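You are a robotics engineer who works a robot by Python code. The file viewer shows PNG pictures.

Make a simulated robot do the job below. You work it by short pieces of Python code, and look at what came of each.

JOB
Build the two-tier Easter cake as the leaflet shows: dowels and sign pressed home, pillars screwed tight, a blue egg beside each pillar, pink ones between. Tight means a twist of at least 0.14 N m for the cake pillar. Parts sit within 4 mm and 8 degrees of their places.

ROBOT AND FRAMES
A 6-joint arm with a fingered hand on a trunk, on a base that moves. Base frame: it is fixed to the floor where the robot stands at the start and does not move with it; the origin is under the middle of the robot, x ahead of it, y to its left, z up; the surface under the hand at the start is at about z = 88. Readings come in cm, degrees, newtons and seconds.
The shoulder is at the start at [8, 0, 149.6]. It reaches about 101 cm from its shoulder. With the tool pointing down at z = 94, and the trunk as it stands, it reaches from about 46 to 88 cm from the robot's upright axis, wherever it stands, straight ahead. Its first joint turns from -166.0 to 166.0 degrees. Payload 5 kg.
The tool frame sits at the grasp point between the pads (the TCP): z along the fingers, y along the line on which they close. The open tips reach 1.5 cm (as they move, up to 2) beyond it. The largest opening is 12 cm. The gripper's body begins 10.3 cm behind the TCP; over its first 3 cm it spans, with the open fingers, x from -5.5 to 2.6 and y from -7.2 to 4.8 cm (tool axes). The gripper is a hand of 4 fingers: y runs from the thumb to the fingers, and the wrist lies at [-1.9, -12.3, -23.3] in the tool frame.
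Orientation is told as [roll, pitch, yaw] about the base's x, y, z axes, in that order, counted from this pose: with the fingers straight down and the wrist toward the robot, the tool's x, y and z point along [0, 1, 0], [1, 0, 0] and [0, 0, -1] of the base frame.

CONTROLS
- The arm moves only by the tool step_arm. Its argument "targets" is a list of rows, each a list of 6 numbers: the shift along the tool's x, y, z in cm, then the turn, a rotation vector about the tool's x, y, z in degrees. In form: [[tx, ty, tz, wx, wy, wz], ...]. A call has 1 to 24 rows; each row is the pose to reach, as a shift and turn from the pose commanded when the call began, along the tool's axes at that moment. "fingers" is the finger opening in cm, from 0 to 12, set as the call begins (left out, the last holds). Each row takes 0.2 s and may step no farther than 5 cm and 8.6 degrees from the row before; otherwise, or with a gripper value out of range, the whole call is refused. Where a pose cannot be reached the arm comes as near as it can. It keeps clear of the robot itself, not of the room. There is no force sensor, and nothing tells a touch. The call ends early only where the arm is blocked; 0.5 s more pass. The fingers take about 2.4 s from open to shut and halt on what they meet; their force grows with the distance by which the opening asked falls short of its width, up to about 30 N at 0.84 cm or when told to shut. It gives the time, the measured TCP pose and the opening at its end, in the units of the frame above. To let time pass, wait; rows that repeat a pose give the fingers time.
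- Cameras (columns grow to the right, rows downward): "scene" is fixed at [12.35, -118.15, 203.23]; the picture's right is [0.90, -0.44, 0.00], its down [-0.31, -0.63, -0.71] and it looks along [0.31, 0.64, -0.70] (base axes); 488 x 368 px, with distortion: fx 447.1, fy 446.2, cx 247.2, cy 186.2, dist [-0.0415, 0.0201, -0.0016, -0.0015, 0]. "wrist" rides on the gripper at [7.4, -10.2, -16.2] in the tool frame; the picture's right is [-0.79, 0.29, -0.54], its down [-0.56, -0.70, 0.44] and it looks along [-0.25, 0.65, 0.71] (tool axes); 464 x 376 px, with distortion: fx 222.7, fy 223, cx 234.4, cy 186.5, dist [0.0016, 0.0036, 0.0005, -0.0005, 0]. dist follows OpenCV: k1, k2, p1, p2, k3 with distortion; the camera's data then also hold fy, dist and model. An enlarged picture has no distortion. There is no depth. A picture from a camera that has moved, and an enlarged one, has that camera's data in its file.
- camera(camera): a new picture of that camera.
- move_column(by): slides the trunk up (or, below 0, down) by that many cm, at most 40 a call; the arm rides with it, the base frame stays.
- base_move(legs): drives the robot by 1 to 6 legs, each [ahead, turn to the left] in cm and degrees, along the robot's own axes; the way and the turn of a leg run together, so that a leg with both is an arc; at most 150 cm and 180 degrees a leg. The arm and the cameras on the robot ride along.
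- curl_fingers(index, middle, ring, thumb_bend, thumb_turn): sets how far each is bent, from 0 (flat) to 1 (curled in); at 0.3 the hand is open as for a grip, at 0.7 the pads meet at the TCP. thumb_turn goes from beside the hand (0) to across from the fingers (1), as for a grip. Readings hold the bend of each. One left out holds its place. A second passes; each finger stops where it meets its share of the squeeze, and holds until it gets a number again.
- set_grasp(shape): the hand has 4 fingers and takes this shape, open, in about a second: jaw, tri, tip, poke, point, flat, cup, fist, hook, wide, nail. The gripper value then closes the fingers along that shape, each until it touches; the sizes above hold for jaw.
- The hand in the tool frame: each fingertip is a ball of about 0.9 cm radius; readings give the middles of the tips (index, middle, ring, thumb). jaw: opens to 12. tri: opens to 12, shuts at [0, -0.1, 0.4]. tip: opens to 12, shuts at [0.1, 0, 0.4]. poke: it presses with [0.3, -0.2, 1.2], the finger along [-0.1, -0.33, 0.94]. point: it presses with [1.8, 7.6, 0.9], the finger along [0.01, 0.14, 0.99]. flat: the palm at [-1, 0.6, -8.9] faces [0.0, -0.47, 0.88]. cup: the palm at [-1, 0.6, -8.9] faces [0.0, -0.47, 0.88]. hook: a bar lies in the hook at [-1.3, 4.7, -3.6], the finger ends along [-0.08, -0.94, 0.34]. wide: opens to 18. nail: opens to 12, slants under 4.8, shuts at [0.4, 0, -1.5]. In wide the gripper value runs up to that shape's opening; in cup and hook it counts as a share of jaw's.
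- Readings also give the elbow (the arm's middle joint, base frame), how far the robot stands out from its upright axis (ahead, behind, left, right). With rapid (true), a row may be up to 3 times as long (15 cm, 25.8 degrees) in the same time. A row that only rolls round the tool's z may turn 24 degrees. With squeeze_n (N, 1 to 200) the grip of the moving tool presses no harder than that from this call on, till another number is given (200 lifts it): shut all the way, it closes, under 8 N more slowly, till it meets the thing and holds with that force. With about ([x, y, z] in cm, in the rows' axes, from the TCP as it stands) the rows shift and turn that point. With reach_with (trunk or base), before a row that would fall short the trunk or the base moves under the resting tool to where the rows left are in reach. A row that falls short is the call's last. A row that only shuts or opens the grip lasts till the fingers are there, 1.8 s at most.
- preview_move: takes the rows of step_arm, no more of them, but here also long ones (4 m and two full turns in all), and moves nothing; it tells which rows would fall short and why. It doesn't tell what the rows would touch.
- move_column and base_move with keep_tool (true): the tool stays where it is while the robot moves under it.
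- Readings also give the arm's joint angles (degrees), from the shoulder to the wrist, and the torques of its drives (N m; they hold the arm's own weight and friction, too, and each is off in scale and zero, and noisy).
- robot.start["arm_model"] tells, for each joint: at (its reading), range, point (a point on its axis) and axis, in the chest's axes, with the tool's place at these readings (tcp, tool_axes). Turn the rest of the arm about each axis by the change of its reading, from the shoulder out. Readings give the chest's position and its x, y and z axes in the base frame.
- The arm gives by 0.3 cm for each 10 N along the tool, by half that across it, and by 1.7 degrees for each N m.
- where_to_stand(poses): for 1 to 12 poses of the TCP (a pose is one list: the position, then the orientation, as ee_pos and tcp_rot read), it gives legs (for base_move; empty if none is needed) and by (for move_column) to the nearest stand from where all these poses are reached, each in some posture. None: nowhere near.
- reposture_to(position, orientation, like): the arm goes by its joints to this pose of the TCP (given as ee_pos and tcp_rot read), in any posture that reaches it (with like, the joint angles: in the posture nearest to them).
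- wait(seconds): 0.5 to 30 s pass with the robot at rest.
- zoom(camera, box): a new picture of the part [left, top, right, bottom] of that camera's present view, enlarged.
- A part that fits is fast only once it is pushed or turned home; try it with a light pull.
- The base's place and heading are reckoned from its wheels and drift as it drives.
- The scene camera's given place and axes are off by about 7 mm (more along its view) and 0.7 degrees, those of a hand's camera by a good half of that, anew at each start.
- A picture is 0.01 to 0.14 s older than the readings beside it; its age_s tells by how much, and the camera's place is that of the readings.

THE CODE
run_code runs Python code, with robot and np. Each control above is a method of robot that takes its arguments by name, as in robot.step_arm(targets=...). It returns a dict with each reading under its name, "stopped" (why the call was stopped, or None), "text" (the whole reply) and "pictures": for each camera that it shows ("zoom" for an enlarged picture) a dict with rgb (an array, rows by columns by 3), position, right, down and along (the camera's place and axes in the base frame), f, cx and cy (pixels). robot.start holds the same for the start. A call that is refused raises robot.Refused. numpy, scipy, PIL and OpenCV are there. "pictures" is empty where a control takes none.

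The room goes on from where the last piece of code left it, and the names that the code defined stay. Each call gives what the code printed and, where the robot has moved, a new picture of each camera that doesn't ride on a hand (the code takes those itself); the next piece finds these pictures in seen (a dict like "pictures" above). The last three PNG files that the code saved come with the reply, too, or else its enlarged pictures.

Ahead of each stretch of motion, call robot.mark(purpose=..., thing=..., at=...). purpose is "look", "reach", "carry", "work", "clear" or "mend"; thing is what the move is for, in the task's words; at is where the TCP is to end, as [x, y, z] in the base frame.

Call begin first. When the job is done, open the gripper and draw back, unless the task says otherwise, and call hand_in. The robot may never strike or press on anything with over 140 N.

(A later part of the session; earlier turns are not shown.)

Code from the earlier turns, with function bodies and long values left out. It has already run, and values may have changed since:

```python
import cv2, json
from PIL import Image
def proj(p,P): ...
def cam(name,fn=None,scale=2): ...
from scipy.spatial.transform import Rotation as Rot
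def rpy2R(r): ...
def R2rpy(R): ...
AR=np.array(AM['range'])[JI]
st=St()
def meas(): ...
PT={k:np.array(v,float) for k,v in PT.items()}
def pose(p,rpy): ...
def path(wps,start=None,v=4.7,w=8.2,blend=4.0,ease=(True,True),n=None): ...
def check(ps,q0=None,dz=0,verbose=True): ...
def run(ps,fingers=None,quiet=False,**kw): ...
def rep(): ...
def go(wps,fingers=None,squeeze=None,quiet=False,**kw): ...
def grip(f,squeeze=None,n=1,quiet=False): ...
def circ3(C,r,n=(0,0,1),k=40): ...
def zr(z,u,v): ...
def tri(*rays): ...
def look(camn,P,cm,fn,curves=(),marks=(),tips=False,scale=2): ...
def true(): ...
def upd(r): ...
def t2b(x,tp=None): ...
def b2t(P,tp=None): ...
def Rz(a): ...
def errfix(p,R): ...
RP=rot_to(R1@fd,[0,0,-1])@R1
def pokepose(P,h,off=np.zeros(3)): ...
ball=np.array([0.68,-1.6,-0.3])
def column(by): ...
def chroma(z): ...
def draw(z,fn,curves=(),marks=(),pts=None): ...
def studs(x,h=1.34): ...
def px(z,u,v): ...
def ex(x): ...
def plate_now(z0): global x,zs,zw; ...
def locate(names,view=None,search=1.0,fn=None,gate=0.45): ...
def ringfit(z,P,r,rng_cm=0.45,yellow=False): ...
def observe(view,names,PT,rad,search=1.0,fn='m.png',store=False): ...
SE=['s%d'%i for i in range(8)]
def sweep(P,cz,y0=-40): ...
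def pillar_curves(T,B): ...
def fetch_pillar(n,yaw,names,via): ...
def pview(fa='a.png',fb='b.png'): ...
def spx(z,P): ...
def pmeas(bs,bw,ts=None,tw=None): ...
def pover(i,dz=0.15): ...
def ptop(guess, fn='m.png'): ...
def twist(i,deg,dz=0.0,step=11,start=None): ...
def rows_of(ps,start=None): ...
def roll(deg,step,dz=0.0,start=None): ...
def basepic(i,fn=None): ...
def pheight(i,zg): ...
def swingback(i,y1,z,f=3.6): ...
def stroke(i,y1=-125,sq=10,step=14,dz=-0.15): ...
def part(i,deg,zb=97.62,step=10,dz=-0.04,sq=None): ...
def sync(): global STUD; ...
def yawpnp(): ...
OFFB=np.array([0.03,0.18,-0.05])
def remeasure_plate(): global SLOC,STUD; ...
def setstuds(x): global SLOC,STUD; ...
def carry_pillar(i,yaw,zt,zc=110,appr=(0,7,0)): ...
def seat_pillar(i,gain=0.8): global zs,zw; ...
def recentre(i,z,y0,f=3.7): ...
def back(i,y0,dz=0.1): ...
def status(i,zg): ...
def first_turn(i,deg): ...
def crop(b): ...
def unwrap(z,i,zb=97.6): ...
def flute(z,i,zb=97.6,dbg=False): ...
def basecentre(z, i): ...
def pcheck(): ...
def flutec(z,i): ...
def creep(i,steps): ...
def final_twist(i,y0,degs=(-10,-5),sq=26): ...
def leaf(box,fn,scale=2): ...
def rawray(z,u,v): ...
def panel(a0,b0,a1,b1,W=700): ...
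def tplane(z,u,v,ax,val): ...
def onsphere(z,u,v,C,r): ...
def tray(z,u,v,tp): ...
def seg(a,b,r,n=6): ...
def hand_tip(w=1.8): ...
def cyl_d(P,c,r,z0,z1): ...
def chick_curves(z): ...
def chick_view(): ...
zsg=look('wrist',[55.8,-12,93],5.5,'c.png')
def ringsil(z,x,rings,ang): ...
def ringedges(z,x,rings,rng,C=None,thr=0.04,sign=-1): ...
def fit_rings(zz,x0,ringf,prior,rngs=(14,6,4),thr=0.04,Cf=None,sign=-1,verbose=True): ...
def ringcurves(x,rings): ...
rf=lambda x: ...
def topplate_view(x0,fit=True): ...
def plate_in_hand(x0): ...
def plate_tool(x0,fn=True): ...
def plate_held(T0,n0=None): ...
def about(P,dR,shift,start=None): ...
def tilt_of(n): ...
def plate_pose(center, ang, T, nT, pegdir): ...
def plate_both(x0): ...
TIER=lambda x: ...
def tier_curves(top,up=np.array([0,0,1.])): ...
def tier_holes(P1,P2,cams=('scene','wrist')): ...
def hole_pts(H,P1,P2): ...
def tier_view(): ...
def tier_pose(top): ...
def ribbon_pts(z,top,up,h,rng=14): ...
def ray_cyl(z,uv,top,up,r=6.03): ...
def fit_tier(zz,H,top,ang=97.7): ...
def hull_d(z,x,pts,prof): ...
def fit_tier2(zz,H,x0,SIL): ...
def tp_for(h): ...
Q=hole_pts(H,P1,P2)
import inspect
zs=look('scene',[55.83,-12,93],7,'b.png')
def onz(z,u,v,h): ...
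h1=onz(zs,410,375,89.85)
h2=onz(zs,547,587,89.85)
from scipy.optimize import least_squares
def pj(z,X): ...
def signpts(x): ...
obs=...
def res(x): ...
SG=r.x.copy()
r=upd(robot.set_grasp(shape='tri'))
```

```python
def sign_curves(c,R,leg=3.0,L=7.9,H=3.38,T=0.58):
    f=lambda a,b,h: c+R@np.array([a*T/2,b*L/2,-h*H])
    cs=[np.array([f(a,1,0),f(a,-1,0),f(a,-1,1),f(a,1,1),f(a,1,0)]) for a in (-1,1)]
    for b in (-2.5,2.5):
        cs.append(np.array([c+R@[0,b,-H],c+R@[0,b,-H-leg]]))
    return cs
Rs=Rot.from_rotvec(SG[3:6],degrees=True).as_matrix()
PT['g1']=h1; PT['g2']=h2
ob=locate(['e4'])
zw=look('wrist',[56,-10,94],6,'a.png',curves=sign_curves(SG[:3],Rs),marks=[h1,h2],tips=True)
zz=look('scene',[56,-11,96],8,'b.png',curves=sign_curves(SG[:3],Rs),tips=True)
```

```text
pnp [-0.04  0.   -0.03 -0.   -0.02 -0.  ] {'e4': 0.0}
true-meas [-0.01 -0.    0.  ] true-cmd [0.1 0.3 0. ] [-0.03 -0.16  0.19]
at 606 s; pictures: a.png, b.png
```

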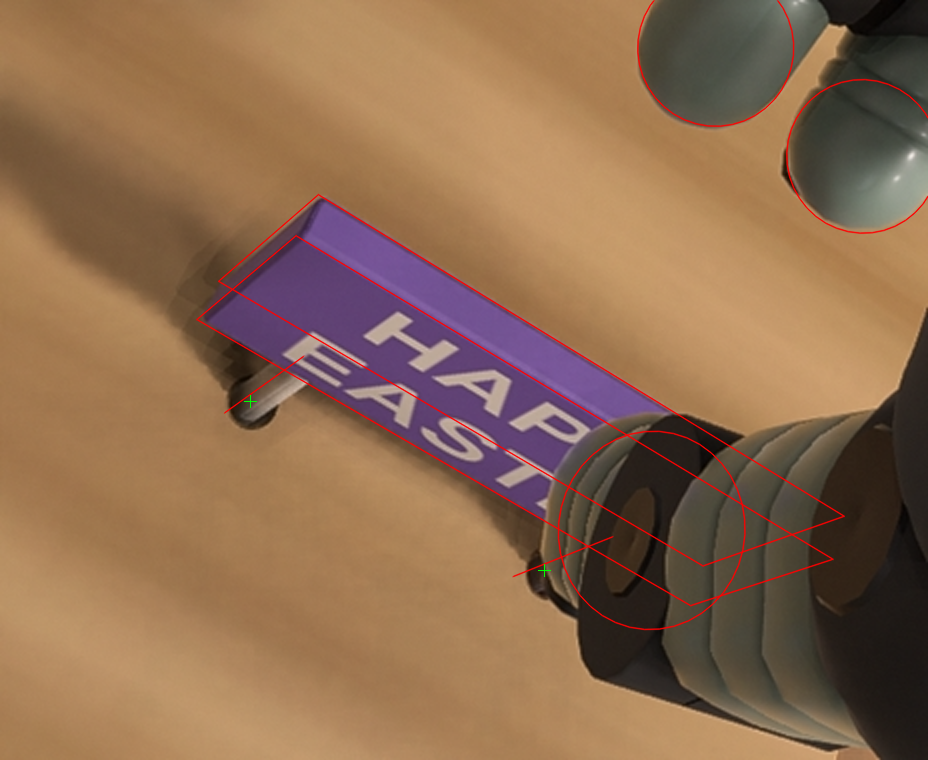

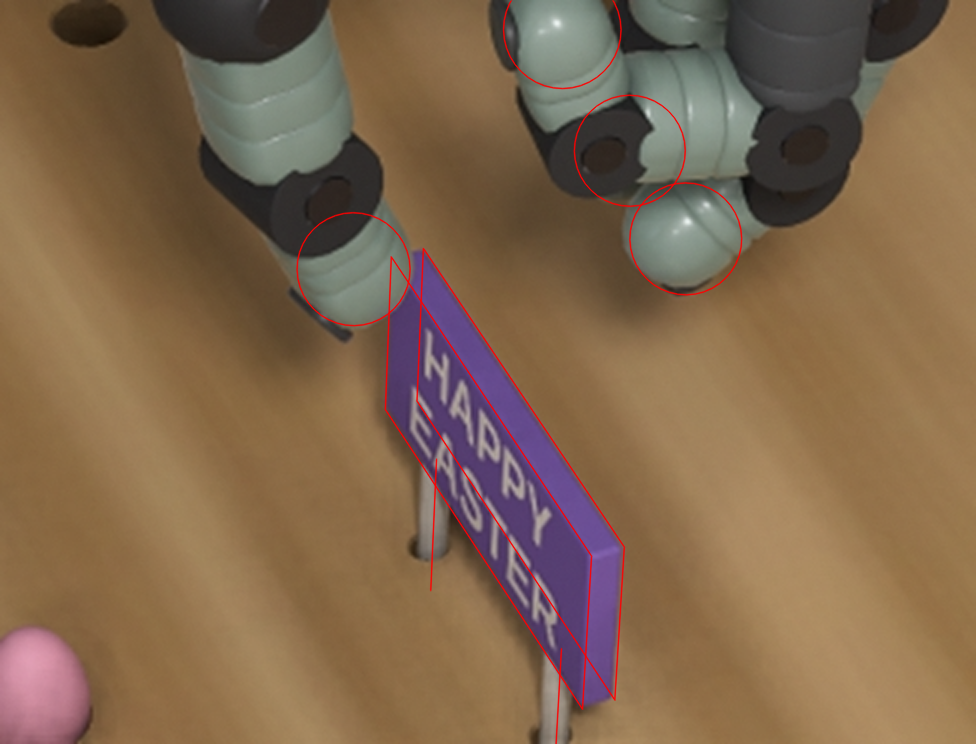

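```python
EY=[23,17.5,12,6.4,0.9,-4.6,-10,-15.6]
EW={i:look('wrist',[48,EY[i],90.7],2.5,None) for i in (4,5,6,7)}
ES={i:look('scene',[48,EY[i],90.7],2.5,None) for i in range(8)}
Image.fromarray(np.vstack([np.hstack([cv2.resize(EW[i]['im'],(380,308)) for i in (4,5,6,7)]),np.hstack([cv2.resize(ES[i]['im'],(380,286)) for i in (4,5,6,7)]),np.hstack([cv2.resize(ES[i]['im'],(380,286)) for i in (0,1,2,3)])])).save('c.png')
Rg=rpy2R([0,3.5,0.8]); mid=SG[:3]+Rs@[0,0,-1.6]
pg=mid-Rg@np.array([0.02,-0.05,0.42]); print(pg)
go([errfix(pg,Rg)],fingers=2.0,v=2.5)
zz=look('scene',mid,6,'a.png',curves=sign_curves(SG[:3],Rs),tips=True)
print(b2t(mid,true()))
```

```text
[ 56.27056179 -11.07995338  94.00695523]
check rows 4 err 0.02 margin 30 elbow z 109 maxdq 3 q [-12.   1. 110.  -6. -79.  10.]
t 607.0 pos [56.2, -11.14, 94.19] rot [0.0, 3.7, 0.8] w 1.95 | err [0.03 0.24 0.19] [-0.04  0.04  0.19]
   tips [[1.06, 1.86, 0.42], [-1.17, 1.9, 0.48], [-3.25, -0.81, -6.57], [-0.01, -1.95, 0.26]] q [-12.3, 1.4, 0.0, 110.8, -6.1, -79.3, 10.3] tau [-0.23, 12.54, 2.04, 9.68, 0.04, 1.14, 0.18]
[0.07905557 0.03452316 0.59822804]
at 607 s; pictures: scene, c.png, a.png
```

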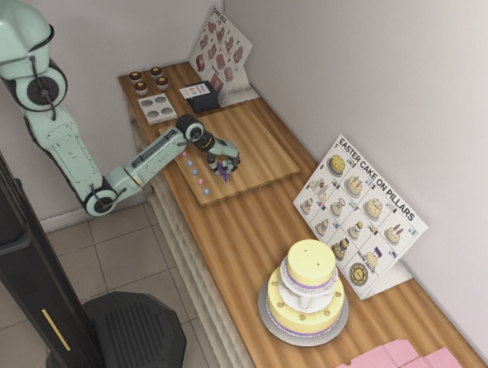

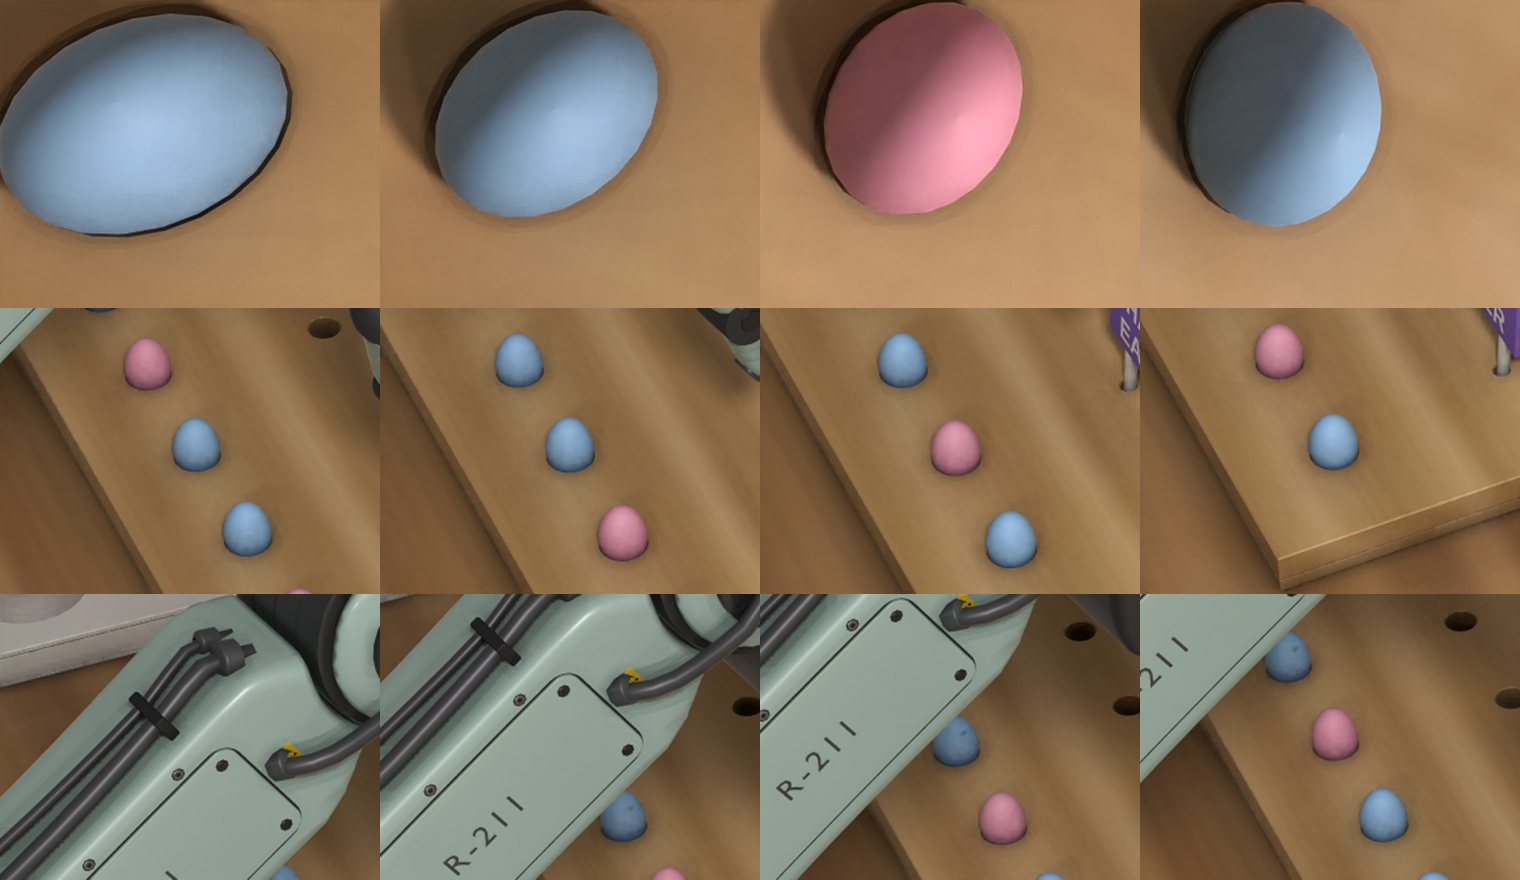

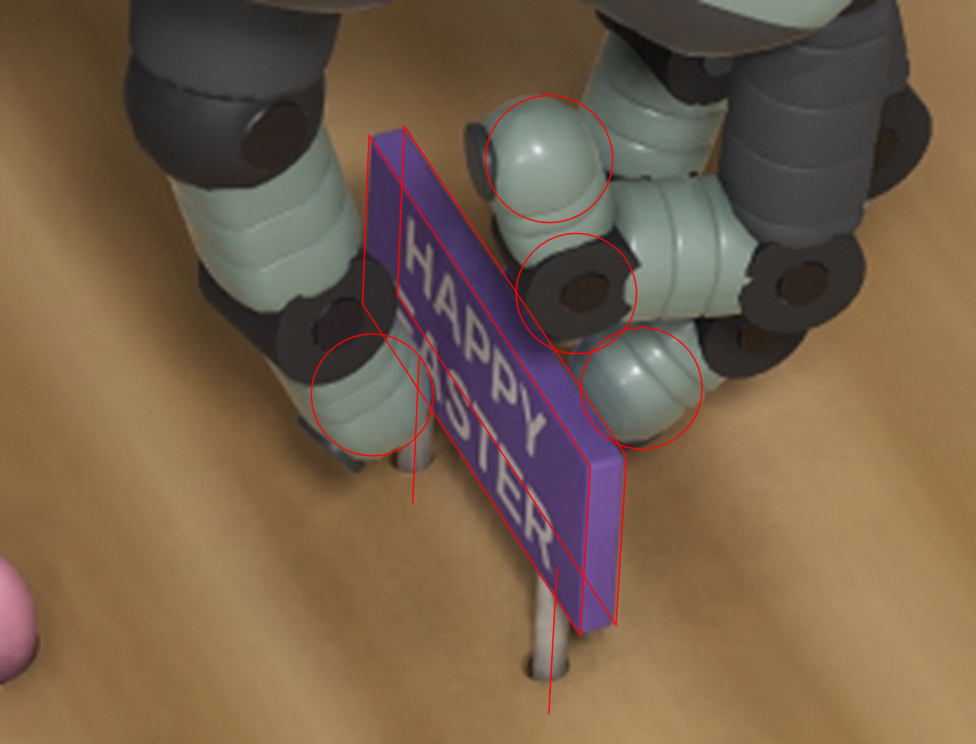

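```python
grip(0,14,n=3)
zz=look('scene',mid,6,'a.png',curves=sign_curves(SG[:3],Rs),tips=True)
zw=look('wrist',[56,-10,93],5,'b.png',curves=sign_curves(SG[:3],Rs),marks=[h1,h2],tips=True)
```

```text
t 608.7 pos [56.21, -11.13, 94.17] rot [0.0, 3.6, 0.7] w 0.38 | err [0.04 0.25 0.17] [-0.04 -0.06  0.09]
   tips [[1.08, 0.83, 0.34], [-1.22, 0.78, 0.32], [-3.34, -0.68, -7.11], [-0.01, -1.17, 0.3]] q [-12.3, 1.3, 0.0, 110.7, -6.1, -79.2, 10.3] tau [-1.06, 12.7, 1.93, 9.55, 0.16, 1.0, 0.24]
at 609 s; pictures: scene, a.png, b.png
```

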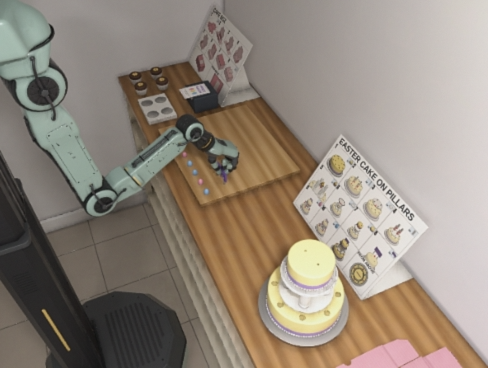

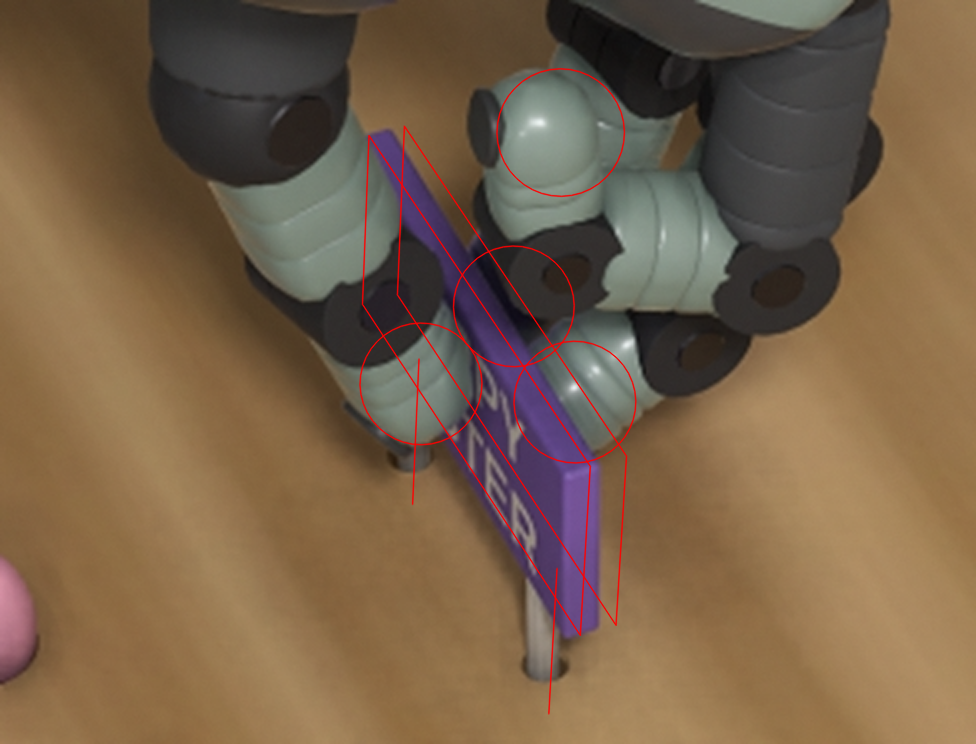

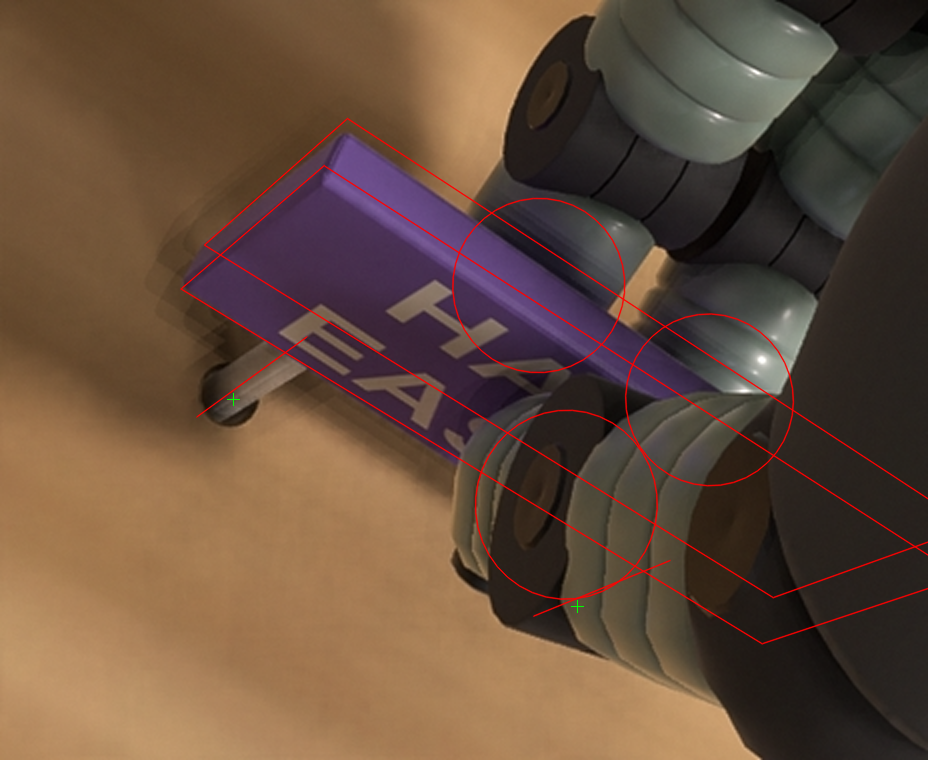

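```python
Qc=Q.mean(0); yawq=np.degrees(np.arctan2(*(Q[0]-Q[1])[[1,0]]))-90; print(Qc,yawq)
robot.mark(purpose='carry',thing='sign',at=[Qc[0],Qc[1],116])
p0,R0=st.cmd
ps=path([(p0+[0,0,2.6],R0)],v=1.1,ease=(True,False))
ps+=path([(p0+[0,-1,7],R0),pose([57,-52,120.0],[0,2.5,7]),pose([Qc[0]+0.15,Qc[1]-0.25,118.6],[0,2.5,yawq+0.5])],start=ps[-1],ease=(False,True),blend=[3,6])
check(ps); run(ps+[ps[-1]])
zz=look('scene',Qc+[0,0,3.5],6,'a.png',marks=Q)
zw=look('wrist',Qc+[0,0,3],6,'b.png',marks=Q,tips=True)
```

```text
[ 56.88941511 -66.84406553 111.69704176] 8.601117066926506
check rows 18 err 1.25 margin 0 elbow z 109 maxdq 8 q [  51.   50.   76.   28. -107.  -48.]
t 611.8 pos [56.84, -42.16, 115.54] rot [-0.2, 5.0, 6.0] w 0.39 | err [-0.2  24.93 -3.06] [-0.53  2.45 -3.09]
   tips [[1.08, 0.83, 0.34], [-1.22, 0.78, 0.32], [-3.26, -0.63, -7.92], [-0.01, -1.17, 0.3]] q [31.5, 27.1, 0.0, 115.6, 21.0, -115.0, -24.4] tau [-0.85, 19.6, 1.58, 6.37, 0.67, 1.0, 0.24]
at 612 s; pictures: scene, a.png, b.png
```

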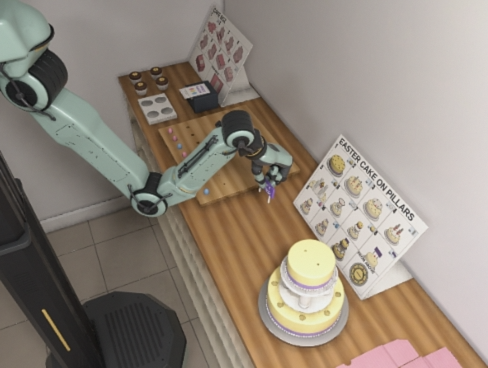

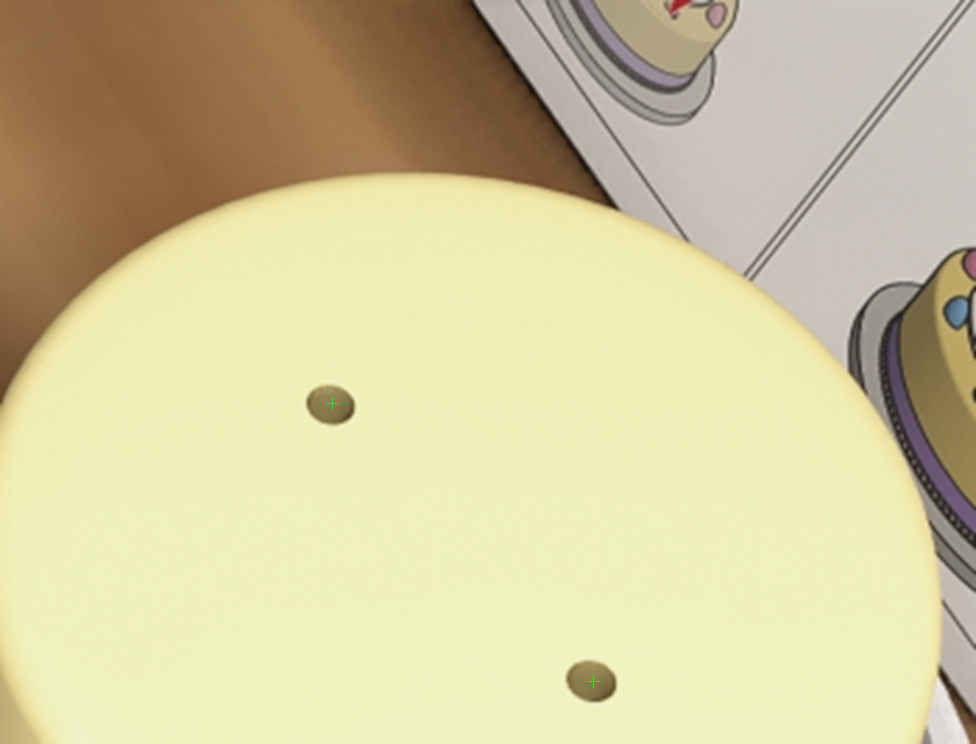

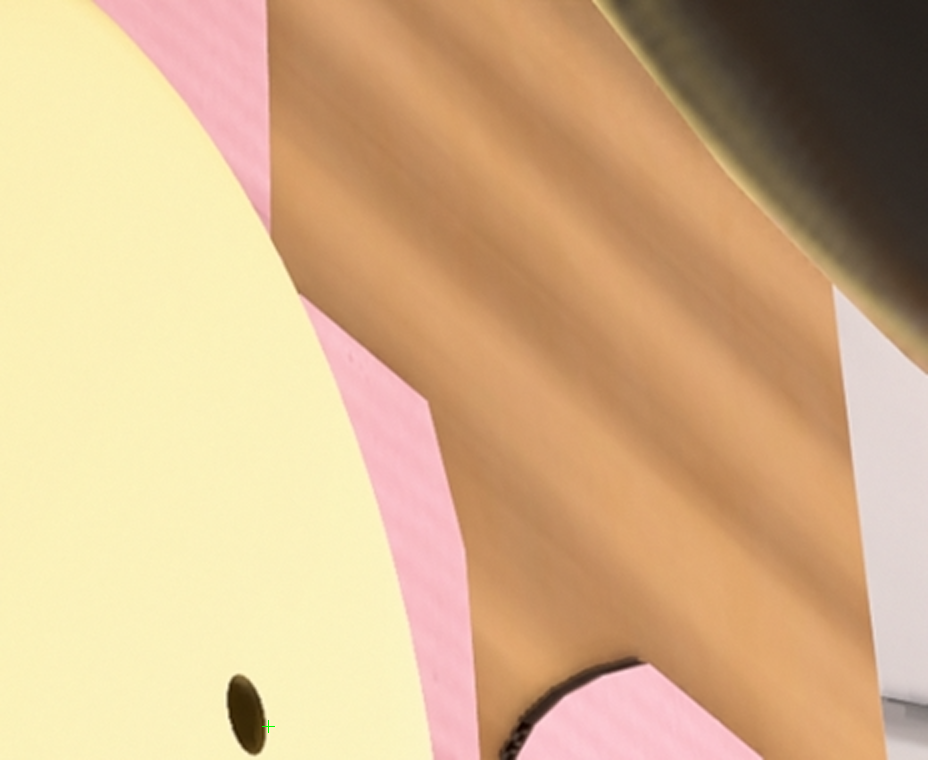

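```python
print(st.last['text'][:900])
pm,Rm=meas()
C=t2b([0,0,2.5],(pm,Rm))
zz=look('scene',C,6,'a.png',tips=True)
zw=look('wrist',C,5,'b.png',tips=True)
```

```text
clock: 611.8
ee_pos: [56.84, -42.16, 115.54]
tcp_rot: [-0.2, 5.0, 6.0]
gripper_width: 0.39
shape: tri
bend: [0.7, 0.7, 1.0, 0.68, 1.0]
fingertips: [[1.08, 0.83, 0.34], [-1.22, 0.78, 0.32], [-3.26, -0.63, -7.92], [-0.01, -1.17, 0.3]]
joint angles: [31.5, 27.1, 0.0, 115.6, 21.0, -115.0, -24.4]
joint torques: [-0.85, 19.6, 1.58, 6.37, 0.67, 1.0, 0.24]
elbow: [27.04, -32.59, 115.29]
out of reach, approached as far as the arm can: row 12 (row 12: joint 5 at its end (1 is at the shoulder); short by 2.3 cm and 1.0 degrees)
joints allow a turn about the tool's z of: [60.0, 0.0]
trunk travel left (down, up): [-77.5, 6.5]
robot x, y, heading: [0.64, -20.79, -0.6]
stands out: [63.2, 29.6, 33.8, 33.8]
chest position: [0.29, -20.77, 149.73]
chest axes: [[0.9999, -0.0117, 0.0], [0.0117, 0.9999, 0.0002], [0.0, -0.0002, 1.0]]
at 612 s; pictures: a.png, b.png
```

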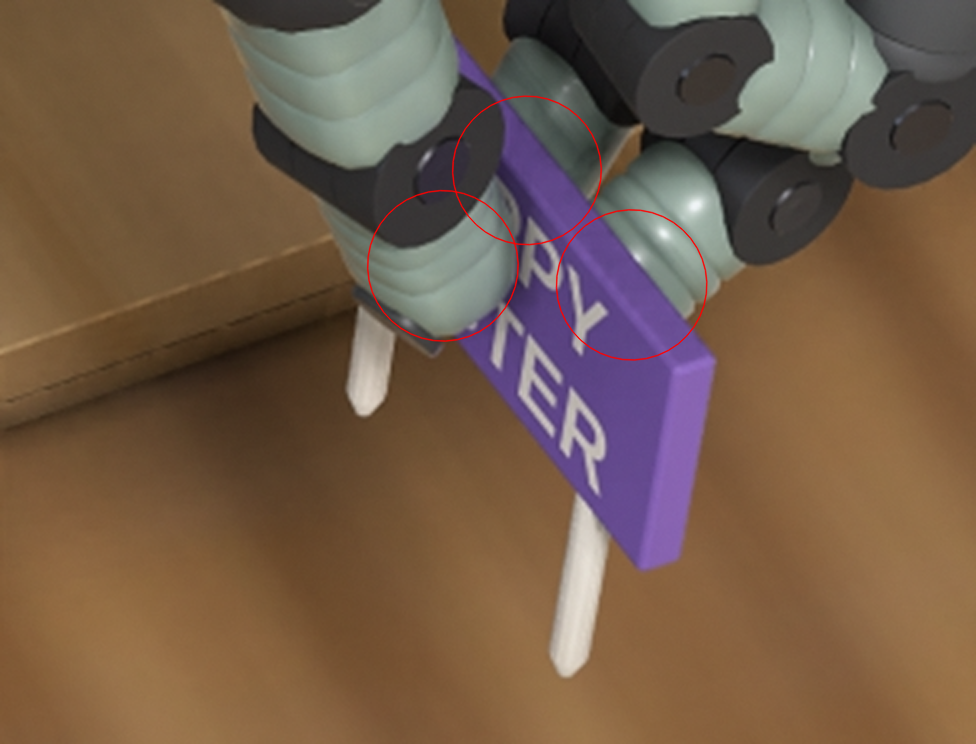

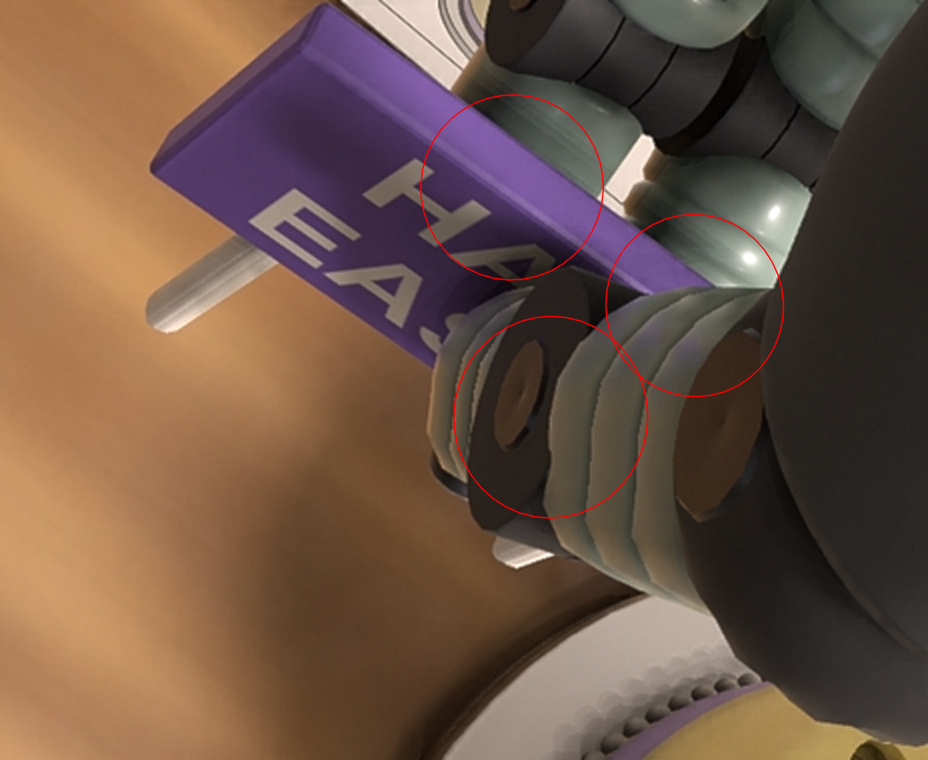

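```python
def run(ps,fingers=None,quiet=False,**kw):
    k=int(np.ceil(len(ps)/24)); m=int(np.ceil(len(ps)/k))
    for i in range(0,len(ps),m):
        part=ps[i:i+m]; a=dict(targets=rows_of(part),**kw)
        if fingers is not None and i==0: a['fingers']=float(fingers)
        r=upd(robot.step_arm(**a)); st.cmd=part[-1]
        if r['stopped'] or 'out of reach' in r['text']:
            print('STOPPED',r['text']); st.cmd=meas(); raise RuntimeError('stopped')
    if not quiet: rep()
    return r
st.cmd=(pm-np.array([0.1,0.27,0.0]),Rm)
SL,SH,ST=7.95,3.38,0.58
def sgp(c,R,k,leg):
    if k[0]=='L': return c+R@[0,2.5*k[1],-SH-leg]
    return c+R@np.array([k[0]*ST/2,k[1]*SL/2,-k[2]*SH])
def fit_sign(obs,c0,R0,leg=None):
    def res(x):
        R=Rot.from_rotvec(x[3:6],degrees=True).as_matrix()@R0
        return np.concatenate([(pj(z,sgp(x[:3],R,k,leg or x[6]))[0]-u)*(1 if len(w)==0 else w[0]) for z,k,u,*w in obs]+[[1e-3*(x[6]-3)]])
    r=least_squares(res,[*c0,0,0,0,3.0]); R=Rot.from_rotvec(r.x[3:6],degrees=True).as_matrix()@R0
    print('sign top',r.x[:3].round(2),'rpy',Rot.from_matrix(R).as_euler('xyz',degrees=True).round(1),'leg',r.x[6].round(2),r.fun[:-1].round(0)); return r.x[:3],R,r.x[6]
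obs=[(zz,('L',1),(363,414)),(zz,('L',-1),(567,675)),(zz,(-1,-1,0),(668,372)),(zz,(1,-1,0),(716,356)),(zz,(-1,-1,1),(641,572)),(zz,(1,-1,1),(681,559)),
     (zw,(-1,1,0),(303,41)),(zw,(1,1,0),(327,1)),(zw,(-1,1,1),(148,168)),(zw,(1,1,1),(166,130)),(zw,('L',1),(155,322),0.5),(zw,('L',-1),(502,556),0.5)]
sc,sR,leg=fit_sign(obs,t2b([0,0,-1.1],(pm,Rm)),Rz(6))
draw(zz,'a.png',curves=sign_curves(sc,sR,leg)); draw(zw,'b.png',curves=sign_curves(sc,sR,leg))
SIN=(b2t(sc,(pm,Rm)),Rm.T@sR); print(SIN)
def signpose(top,Rsg,SI=None):
    SI=SI or SIN; R=Rsg@SI[1].T; return (np.array(top)-R@SI[0],R)
hov=signpose(Qc+[0,0,SH+leg+0.8],Rz(yawq)); print(hov[0],R2rpy(hov[1]))
for dz in (0,3,5):
    s0=(st.cmd[0]+[0,0,dz],st.cmd[1]); ps=path([(np.array([57,-56,max(s0[0][2],hov[0][2]+0.7)]),hov[1]),hov],start=s0); check(ps,dz=dz)
```

```text
sign top [ 56.77 -42.14 116.74] rpy [0.2 4.7 2.6] leg 3.24 [ 0. -1. -2.  1.  5. -3. -0. -0. -3.  2. -1.  1. -4.  5.  0. -4. -2.  4.
  8. -3. -0. -2. -1. -2.]
(array([ 0.02680582, -0.24343554, -1.17289508]), array([[-0.07000329,  0.99748332, -0.01125002],
       [ 0.99518077,  0.06905654, -0.06961635],
       [-0.06866426, -0.01606918, -0.9975104 ]]))
[ 57.05548146 -66.84804935 117.93133274] [-0.68472795  0.32321669 12.00268955]
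check rows 7 err 1.33 margin 0 elbow z 117 maxdq 8 q [  52.   49.   76.   31. -106.  -51.]
check rows 7 err 0.93 margin 0 elbow z 119 maxdq 8 q [  52.   47.   75.   30. -104.  -53.]
check rows 7 err 0.91 margin 0 elbow z 121 maxdq 8 q [  52.   45.   74.   30. -102.  -54.]
at 612 s; pictures: a.png, b.png
```

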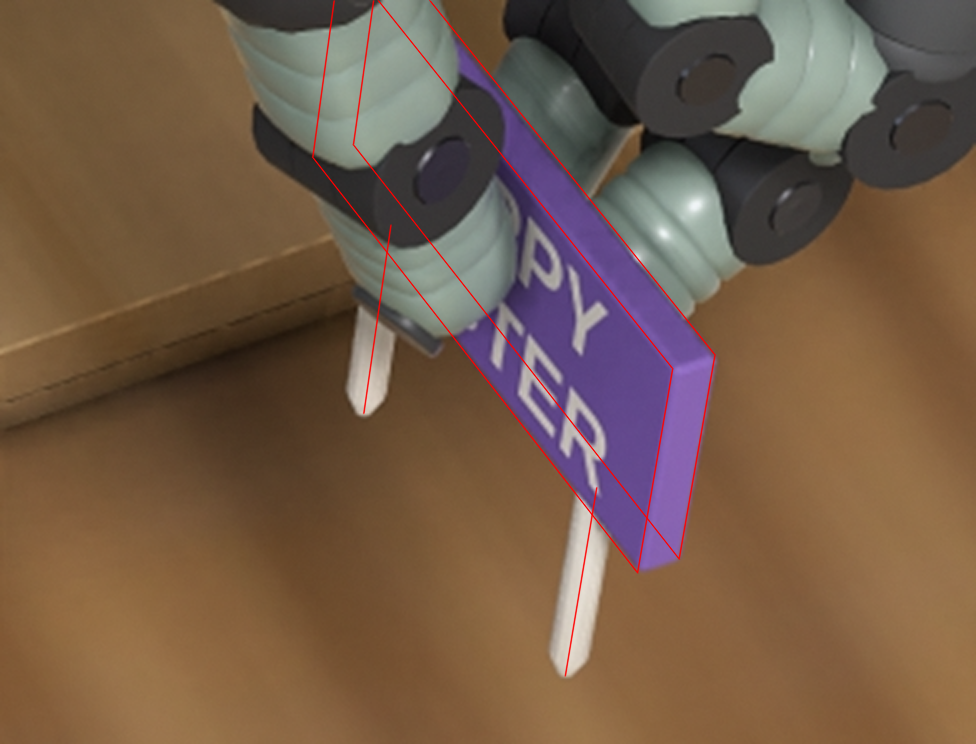

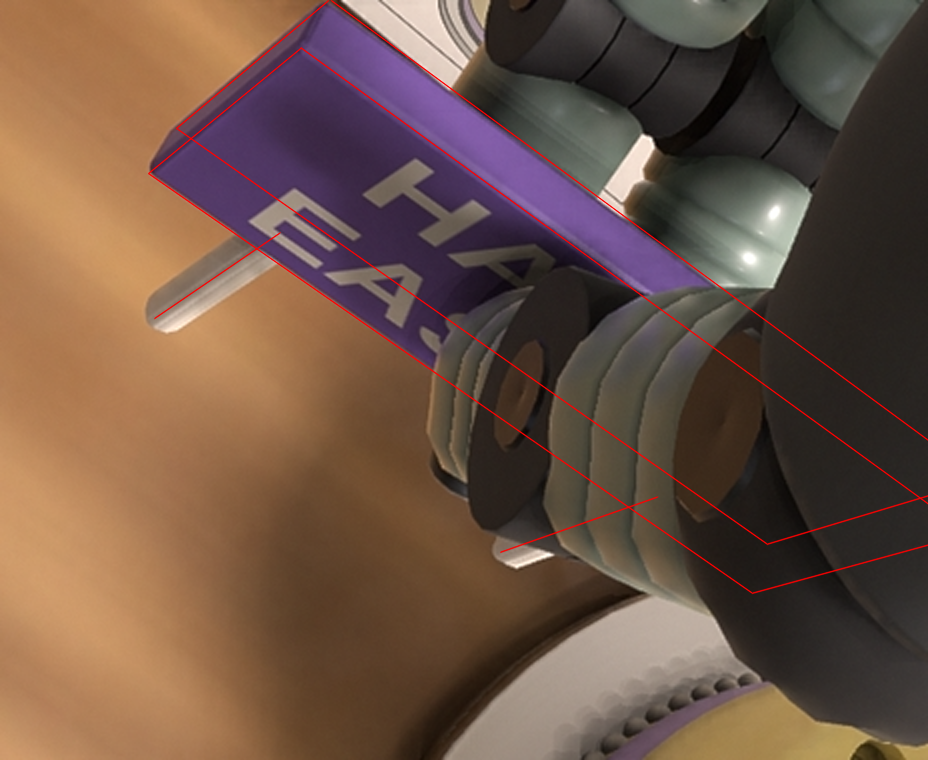

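```python
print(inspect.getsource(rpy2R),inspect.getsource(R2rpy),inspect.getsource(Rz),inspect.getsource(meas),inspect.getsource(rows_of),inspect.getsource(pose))
print(rpy2R([0,0,0]),Rm,sR,sep='\n')
```

```text
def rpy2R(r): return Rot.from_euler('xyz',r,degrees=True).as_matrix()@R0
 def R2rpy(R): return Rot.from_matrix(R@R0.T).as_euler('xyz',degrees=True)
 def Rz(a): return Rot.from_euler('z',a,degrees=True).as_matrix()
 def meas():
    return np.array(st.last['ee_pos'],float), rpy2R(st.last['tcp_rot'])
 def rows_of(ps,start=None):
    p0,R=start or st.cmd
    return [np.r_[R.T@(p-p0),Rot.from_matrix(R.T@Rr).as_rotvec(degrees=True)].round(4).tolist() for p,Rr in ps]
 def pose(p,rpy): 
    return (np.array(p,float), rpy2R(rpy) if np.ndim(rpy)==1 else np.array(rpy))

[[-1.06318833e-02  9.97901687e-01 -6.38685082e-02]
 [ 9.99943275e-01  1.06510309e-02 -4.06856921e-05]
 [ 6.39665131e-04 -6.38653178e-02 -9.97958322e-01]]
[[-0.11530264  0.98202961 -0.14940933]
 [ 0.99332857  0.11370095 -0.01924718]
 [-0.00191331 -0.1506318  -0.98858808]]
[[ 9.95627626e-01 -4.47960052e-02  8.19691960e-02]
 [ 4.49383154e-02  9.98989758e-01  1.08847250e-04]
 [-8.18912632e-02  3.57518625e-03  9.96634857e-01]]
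at 612 s; pictures: none, as the robot has not moved
```

```python
R0=np.array([[0.,1,0],[1,0,0],[0,0,-1]])
import types
used={}
def names(co):
    s=set(co.co_names)
    for c in co.co_consts:
        if isinstance(c,types.CodeType): s|=names(c)
    return s
G=globals()
for k,v in list(G.items()):
    if isinstance(v,types.FunctionType) and v.__globals__ is G:
        for n in names(v.__code__):
            if n in G and not isinstance(G[n],(types.FunctionType,types.ModuleType,type)): used.setdefault(n,[]).append(k)
print({k:v[:4] for k,v in used.items()})
pm,Rm=meas(); st.cmd=(pm-np.array([0.1,0.27,0.0]),Rm)
SIN=(b2t(sc,(pm,Rm)),Rm.T@sR); print(SIN)
hov=signpose(Qc+[0,0,SH+leg+0.8],Rz(yawq)); print(hov[0],R2rpy(hov[1]))
for dz in (0,3,5):
  for pit in (0,-4,-8):
    s0=(st.cmd[0]+[0,0,dz],st.cmd[1]); ps=path([pose([57.5,-56,max(s0[0][2],hov[0][2]+0.7)],[0,pit,9]),hov],start=s0); print(dz,pit,end=' '); check(ps,dz=dz)
```

```text
{'robot': ['zoom', 'cam', 'run', 'fetch_dowel'], 'R0': ['rpy2R', 'R2rpy'], 'T': ['R2rpy', 'fk', 'ik', 'yawrange'], 'AT': ['fk'], 'AM': ['fk'], 'AA': ['fk'], 'AP': ['fk'], 'AR': ['ik', 'check'], 'r_': ['ik', 'BA', 'path', 'rows_of'], 'CUR': ['upd', 'look', 'locate', 'dowel_tops'], 'st': ['upd', 'meas', 'show', 'newview'], 'SZ': ['zoomat', 'observe'], 'VIEWS': ['newview', 'observe', 'BA', 'pnp'], 'CAL': ['corr', 'BA', 'look', 'pnp'], 'OBS': ['BA', 'drop', 'addobs'], 'PT': ['BA', 'fetch_dowel', 'take_dowel', 'pnp'], 'VC': ['BA'], 'x': ['BA', 'pnp', 'scenecake', 'fit_disc'], 'JI': ['check', 'force'], 'KNOWN': ['EX'], 'held': ['dview', 'dmeas', 'take_dowel', 'dmeas2'], 'zs': ['dmeas', 'dmeas2', 'plate_now', 'pmeas'], 'zw': ['dmeas', 'dmeas2', 'plate_now', 'pmeas'], 'OFFB': ['fetch_dowel', 'fetch_pillar'], 'RAD': ['locate', 'scenecake', 'yawpnp'],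 'LOC': ['setcake', 'scenecake'], 'cake': ['setcake', 'scenecake', 'plate_now', 'sync'], 'C0': ['scenecake'], 'OFFC': ['carry_dowel', 'carry_pillar'], 'ax': ['over', 'pover'], 'B': ['over', 'insert', 'pover'], 'MR': ['tool_from_cam'], 'MT': ['tool_from_cam'], 'RP': ['pokepose'], 'ball': ['pokepose'], 'tau0': ['press'], 'off': ['press'], 'prev': ['press'], 'zw2': ['ex'], 'zs2': ['ex'], 'ang': ['plate_now'], 'ch': ['sweep'], 'SE': ['carry_pillar', 'pover', 'yawpnp', 'remeasure_plate'], 'STUD': ['carry_pillar', 'pover', 'twist', 'basepic'], 'OFFS': ['twist', 'swingback', 'recentre', 'final_twist'], 'S0': ['basepic', 'panel', 'chick_view'], 'SLOC': ['sync', 'setstuds'], 'LP': ['panel'], 'obs': ['res'], 'TPR': ['topplate_view', 'plate_in_hand', 'plate_held', 'plate_both'], 'PC0': ['plate_both'], 'RIB': ['fit_tier', 'fit_tier2'], 'TPROF': ['fit_tier2'], 'tgt_b': ['tp_for'], 'Bt': ['tp_for'], 'pt': ['tp_for'], 'p0': ['tp_for'], 'R_': ['tp_for'], 'dR': ['tp_for'], 'SH': ['sgp'], 'ST': ['sgp'], 'SL': ['sgp'], 'SIN': ['signpose']}
(array([ 0.02425918, -0.16829867, -1.18606464]), array([[-0.05939683,  0.99816292, -0.01195028],
       [ 0.99822232,  0.05933283, -0.00564117],
       [-0.00492176, -0.01226411, -0.99991268]]))
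[ 57.05548146 -66.84804935 117.93133274] [-0.68472795  0.32321669 12.00268955]
0 0 check rows 7 err 0.00 margin 1 elbow z 116 maxdq 8 q [  53.   47.   78.   34. -105.  -51.]
0 -4 check rows 7 err 0.00 margin 1 elbow z 116 maxdq 8 q [  53.   47.   78.   34. -105.  -51.]
0 -8 check rows 7 err 0.00 margin 2 elbow z 116 maxdq 9 q [  53.   47.   78.   34. -105.  -51.]
3 0 check rows 7 err 0.00 margin 1 elbow z 119 maxdq 8 q [  53.   45.   77.   33. -102.  -53.]
3 -4 check rows 7 err 0.00 margin 2 elbow z 118 maxdq 8 q [  53.   45.   77.   33. -102.  -53.]
3 -8 check rows 7 err 0.00 margin 2 elbow z 118 maxdq 9 q [  53.   45.   77.   33. -102.  -53.]
5 0 check rows 7 err 0.00 margin 1 elbow z 121 maxdq 8 q [  53.   44.   76.   33. -100.  -54.]
5 -4 check rows 7 err 0.00 margin 2 elbow z 120 maxdq 9 q [  53.   44.   76.   33. -100.  -54.]
5 -8 check rows 7 err 0.00 margin 3 elbow z 120 maxdq 9 q [  53.   44.   76.   33. -100.  -54.]
at 612 s; pictures: none, as the robot has not moved
```

```python
OC=np.array([0.12,0.27,0.1])
ps=path([pose([57.8,-55,118.6],[0,-4,9]),(hov[0]-OC,hov[1])],blend=5); check(ps)
print(robot.preview_move(targets=rows_of(ps))['text'][:300])
robot.mark(purpose='carry',thing='sign',at=[Qc[0],Qc[1],115.7])
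run(ps+[ps[-1]])
def sign_now(tp=None):
    tp=tp or true(); return t2b(SIN[0],tp),tp[1]@SIN[1]
ob=locate(SE)
sc,sR=sign_now(); print(sc)
zz=look('scene',Qc+[0,0,2.5],5,'a.png',marks=Q,curves=sign_curves(sc,sR,leg))
zw=look('wrist',Qc+[0,0,2],5,'b.png',marks=Q,curves=sign_curves(sc,sR,leg))
```

```text
check rows 7 err 0.00 margin 1 elbow z 116 maxdq 8 q [  53.   47.   78.   34. -105.  -51.]
every row is in reach
fingertips at the last pose, as now bent (base frame): [[57.9, -65.9, 117.3], [58.3, -68.2, 117.3], [57.4, -70.4, 125.5], [56.1, -67.4, 117.4]]
t 613.9 pos [57.28, -67.0, 117.82] rot [-0.6, 0.5, 12.0] w 0.42 | err [ 0.34  0.12 -0.01] [ 0.05  0.19 -0.  ]
   tips [[0.99, 0.9, 0.42], [-1.22, 0.78, 0.32], [-3.35, -0.43, -7.81], [-0.02, -1.09, 0.33]] q [52.8, 47.6, 0.0, 77.0, 33.7, -104.3, -51.1] tau [-0.39, 27.57, 1.85, 7.24, 1.1, 0.48, 0.28]
pnp [ 0.06 -0.1  -0.03  0.07  0.   -0.02] {'s0': 0.7, 's5': 0.0, 's6': 0.3, 's7': 0.3}
true-meas [ 0.01  0.02 -0.05] true-cmd [ 0.35  0.13 -0.06] [ 0.06  0.12 -0.02]
[ 57.12338131 -66.98129023 118.95968151]
at 614 s; pictures: scene, a.png, b.png
```

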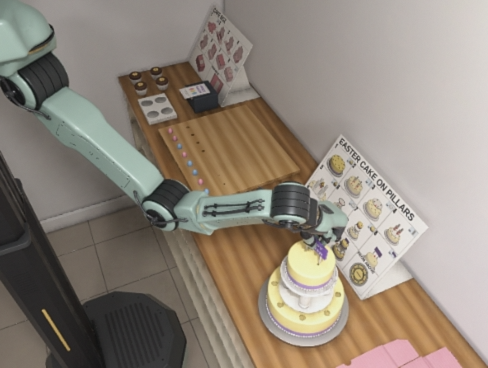

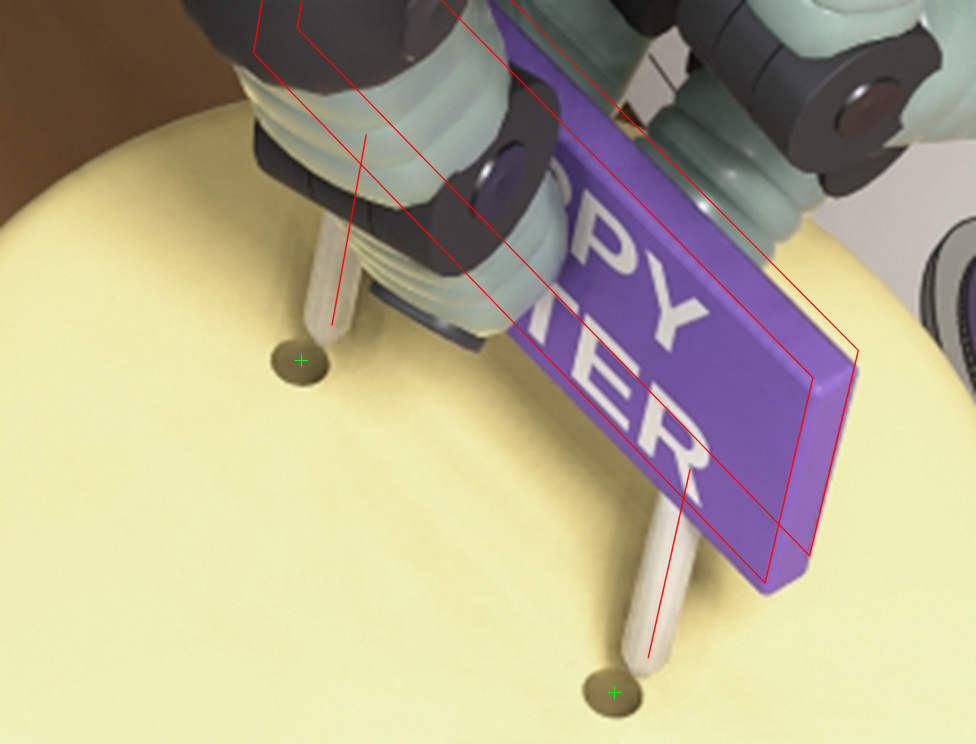

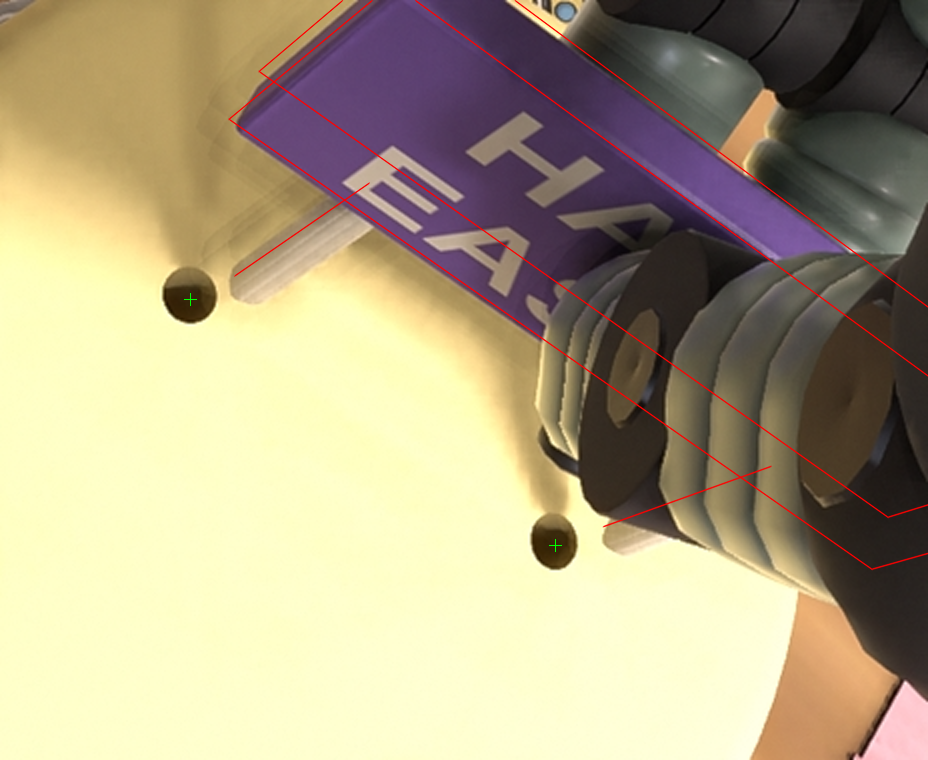

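```python
H1,e1_=tri(zr(zz,300,361),zr(zw,190,295)); H2,e2_=tri(zr(zz,613,693),zr(zw,554,541)); print(H1.round(2),e1_,H2.round(2),e2_)
obs=[(zz,('L',1),(324,344)),(zz,('L',-1),(642,673)),(zz,(-1,-1,0),(812,393)),(zz,(1,-1,0),(860,368)),(zz,(-1,-1,1),(764,597)),(zz,(1,-1,1),(807,573)),
     (zw,(-1,1,1),(235,129)),(zw,(1,1,1),(256,88),0.5),(zw,('L',1),(238,288)),(zw,('L',-1),(610,542))]
sc,sR,lg=fit_sign(obs,sc,sR)
T1,e=tri(zr(zz,324,344),zr(zw,238,288)); print(T1.round(2),e,(T1-H1).round(2))
T2,e=tri(zr(zz,642,673),zr(zw,610,542)); print(T2.round(2),e,(T2-H2).round(2))
za=look('wrist',H1+[0,0,0.4],1.3,None); zb=look('wrist',H2+[0,0,0.4],1.3,None); zc=look('scene',H1+[0,0,0.4],1.3,None); zd=look('scene',H2+[0,0,0.4],1.3,None)
ims=[]
for z_ in (za,zb,zc,zd):
    draw(z_,'/tmp/t.png',curves=sign_curves(sc,sR,lg)+[circ3(sgp(sc,sR,('L',s_),lg-0.3),0.25,sR[:,2]) for s_ in (1,-1)],marks=[H1,H2]); ims.append(cv2.resize(np.array(Image.open('/tmp/t.png')),(600,470)))
Image.fromarray(np.vstack([np.hstack(ims[:2]),np.hstack(ims[2:])])).save('a.png')
```

```text
[ 56.54 -64.35 111.66] [0.02, 0.02] [ 57.29 -69.29 111.65] [0.02, 0.02]
sign top [ 57.05 -67.12 118.97] rpy [0.1 0.5 8.2] leg 3.26 [ 5. -6.  2.  0.  1. -0. -1. -2. -1.  2.  1. -1. -3.  3.  3. -2. -1.  3.
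 -5.  3.]
[ 56.63 -64.62 112.27] [0.055, 0.055] [ 0.09 -0.27  0.61]
[ 57.35 -69.59 112.37] [0.032, 0.032] [ 0.06 -0.3   0.73]
at 614 s; pictures: t.png, a.png
```

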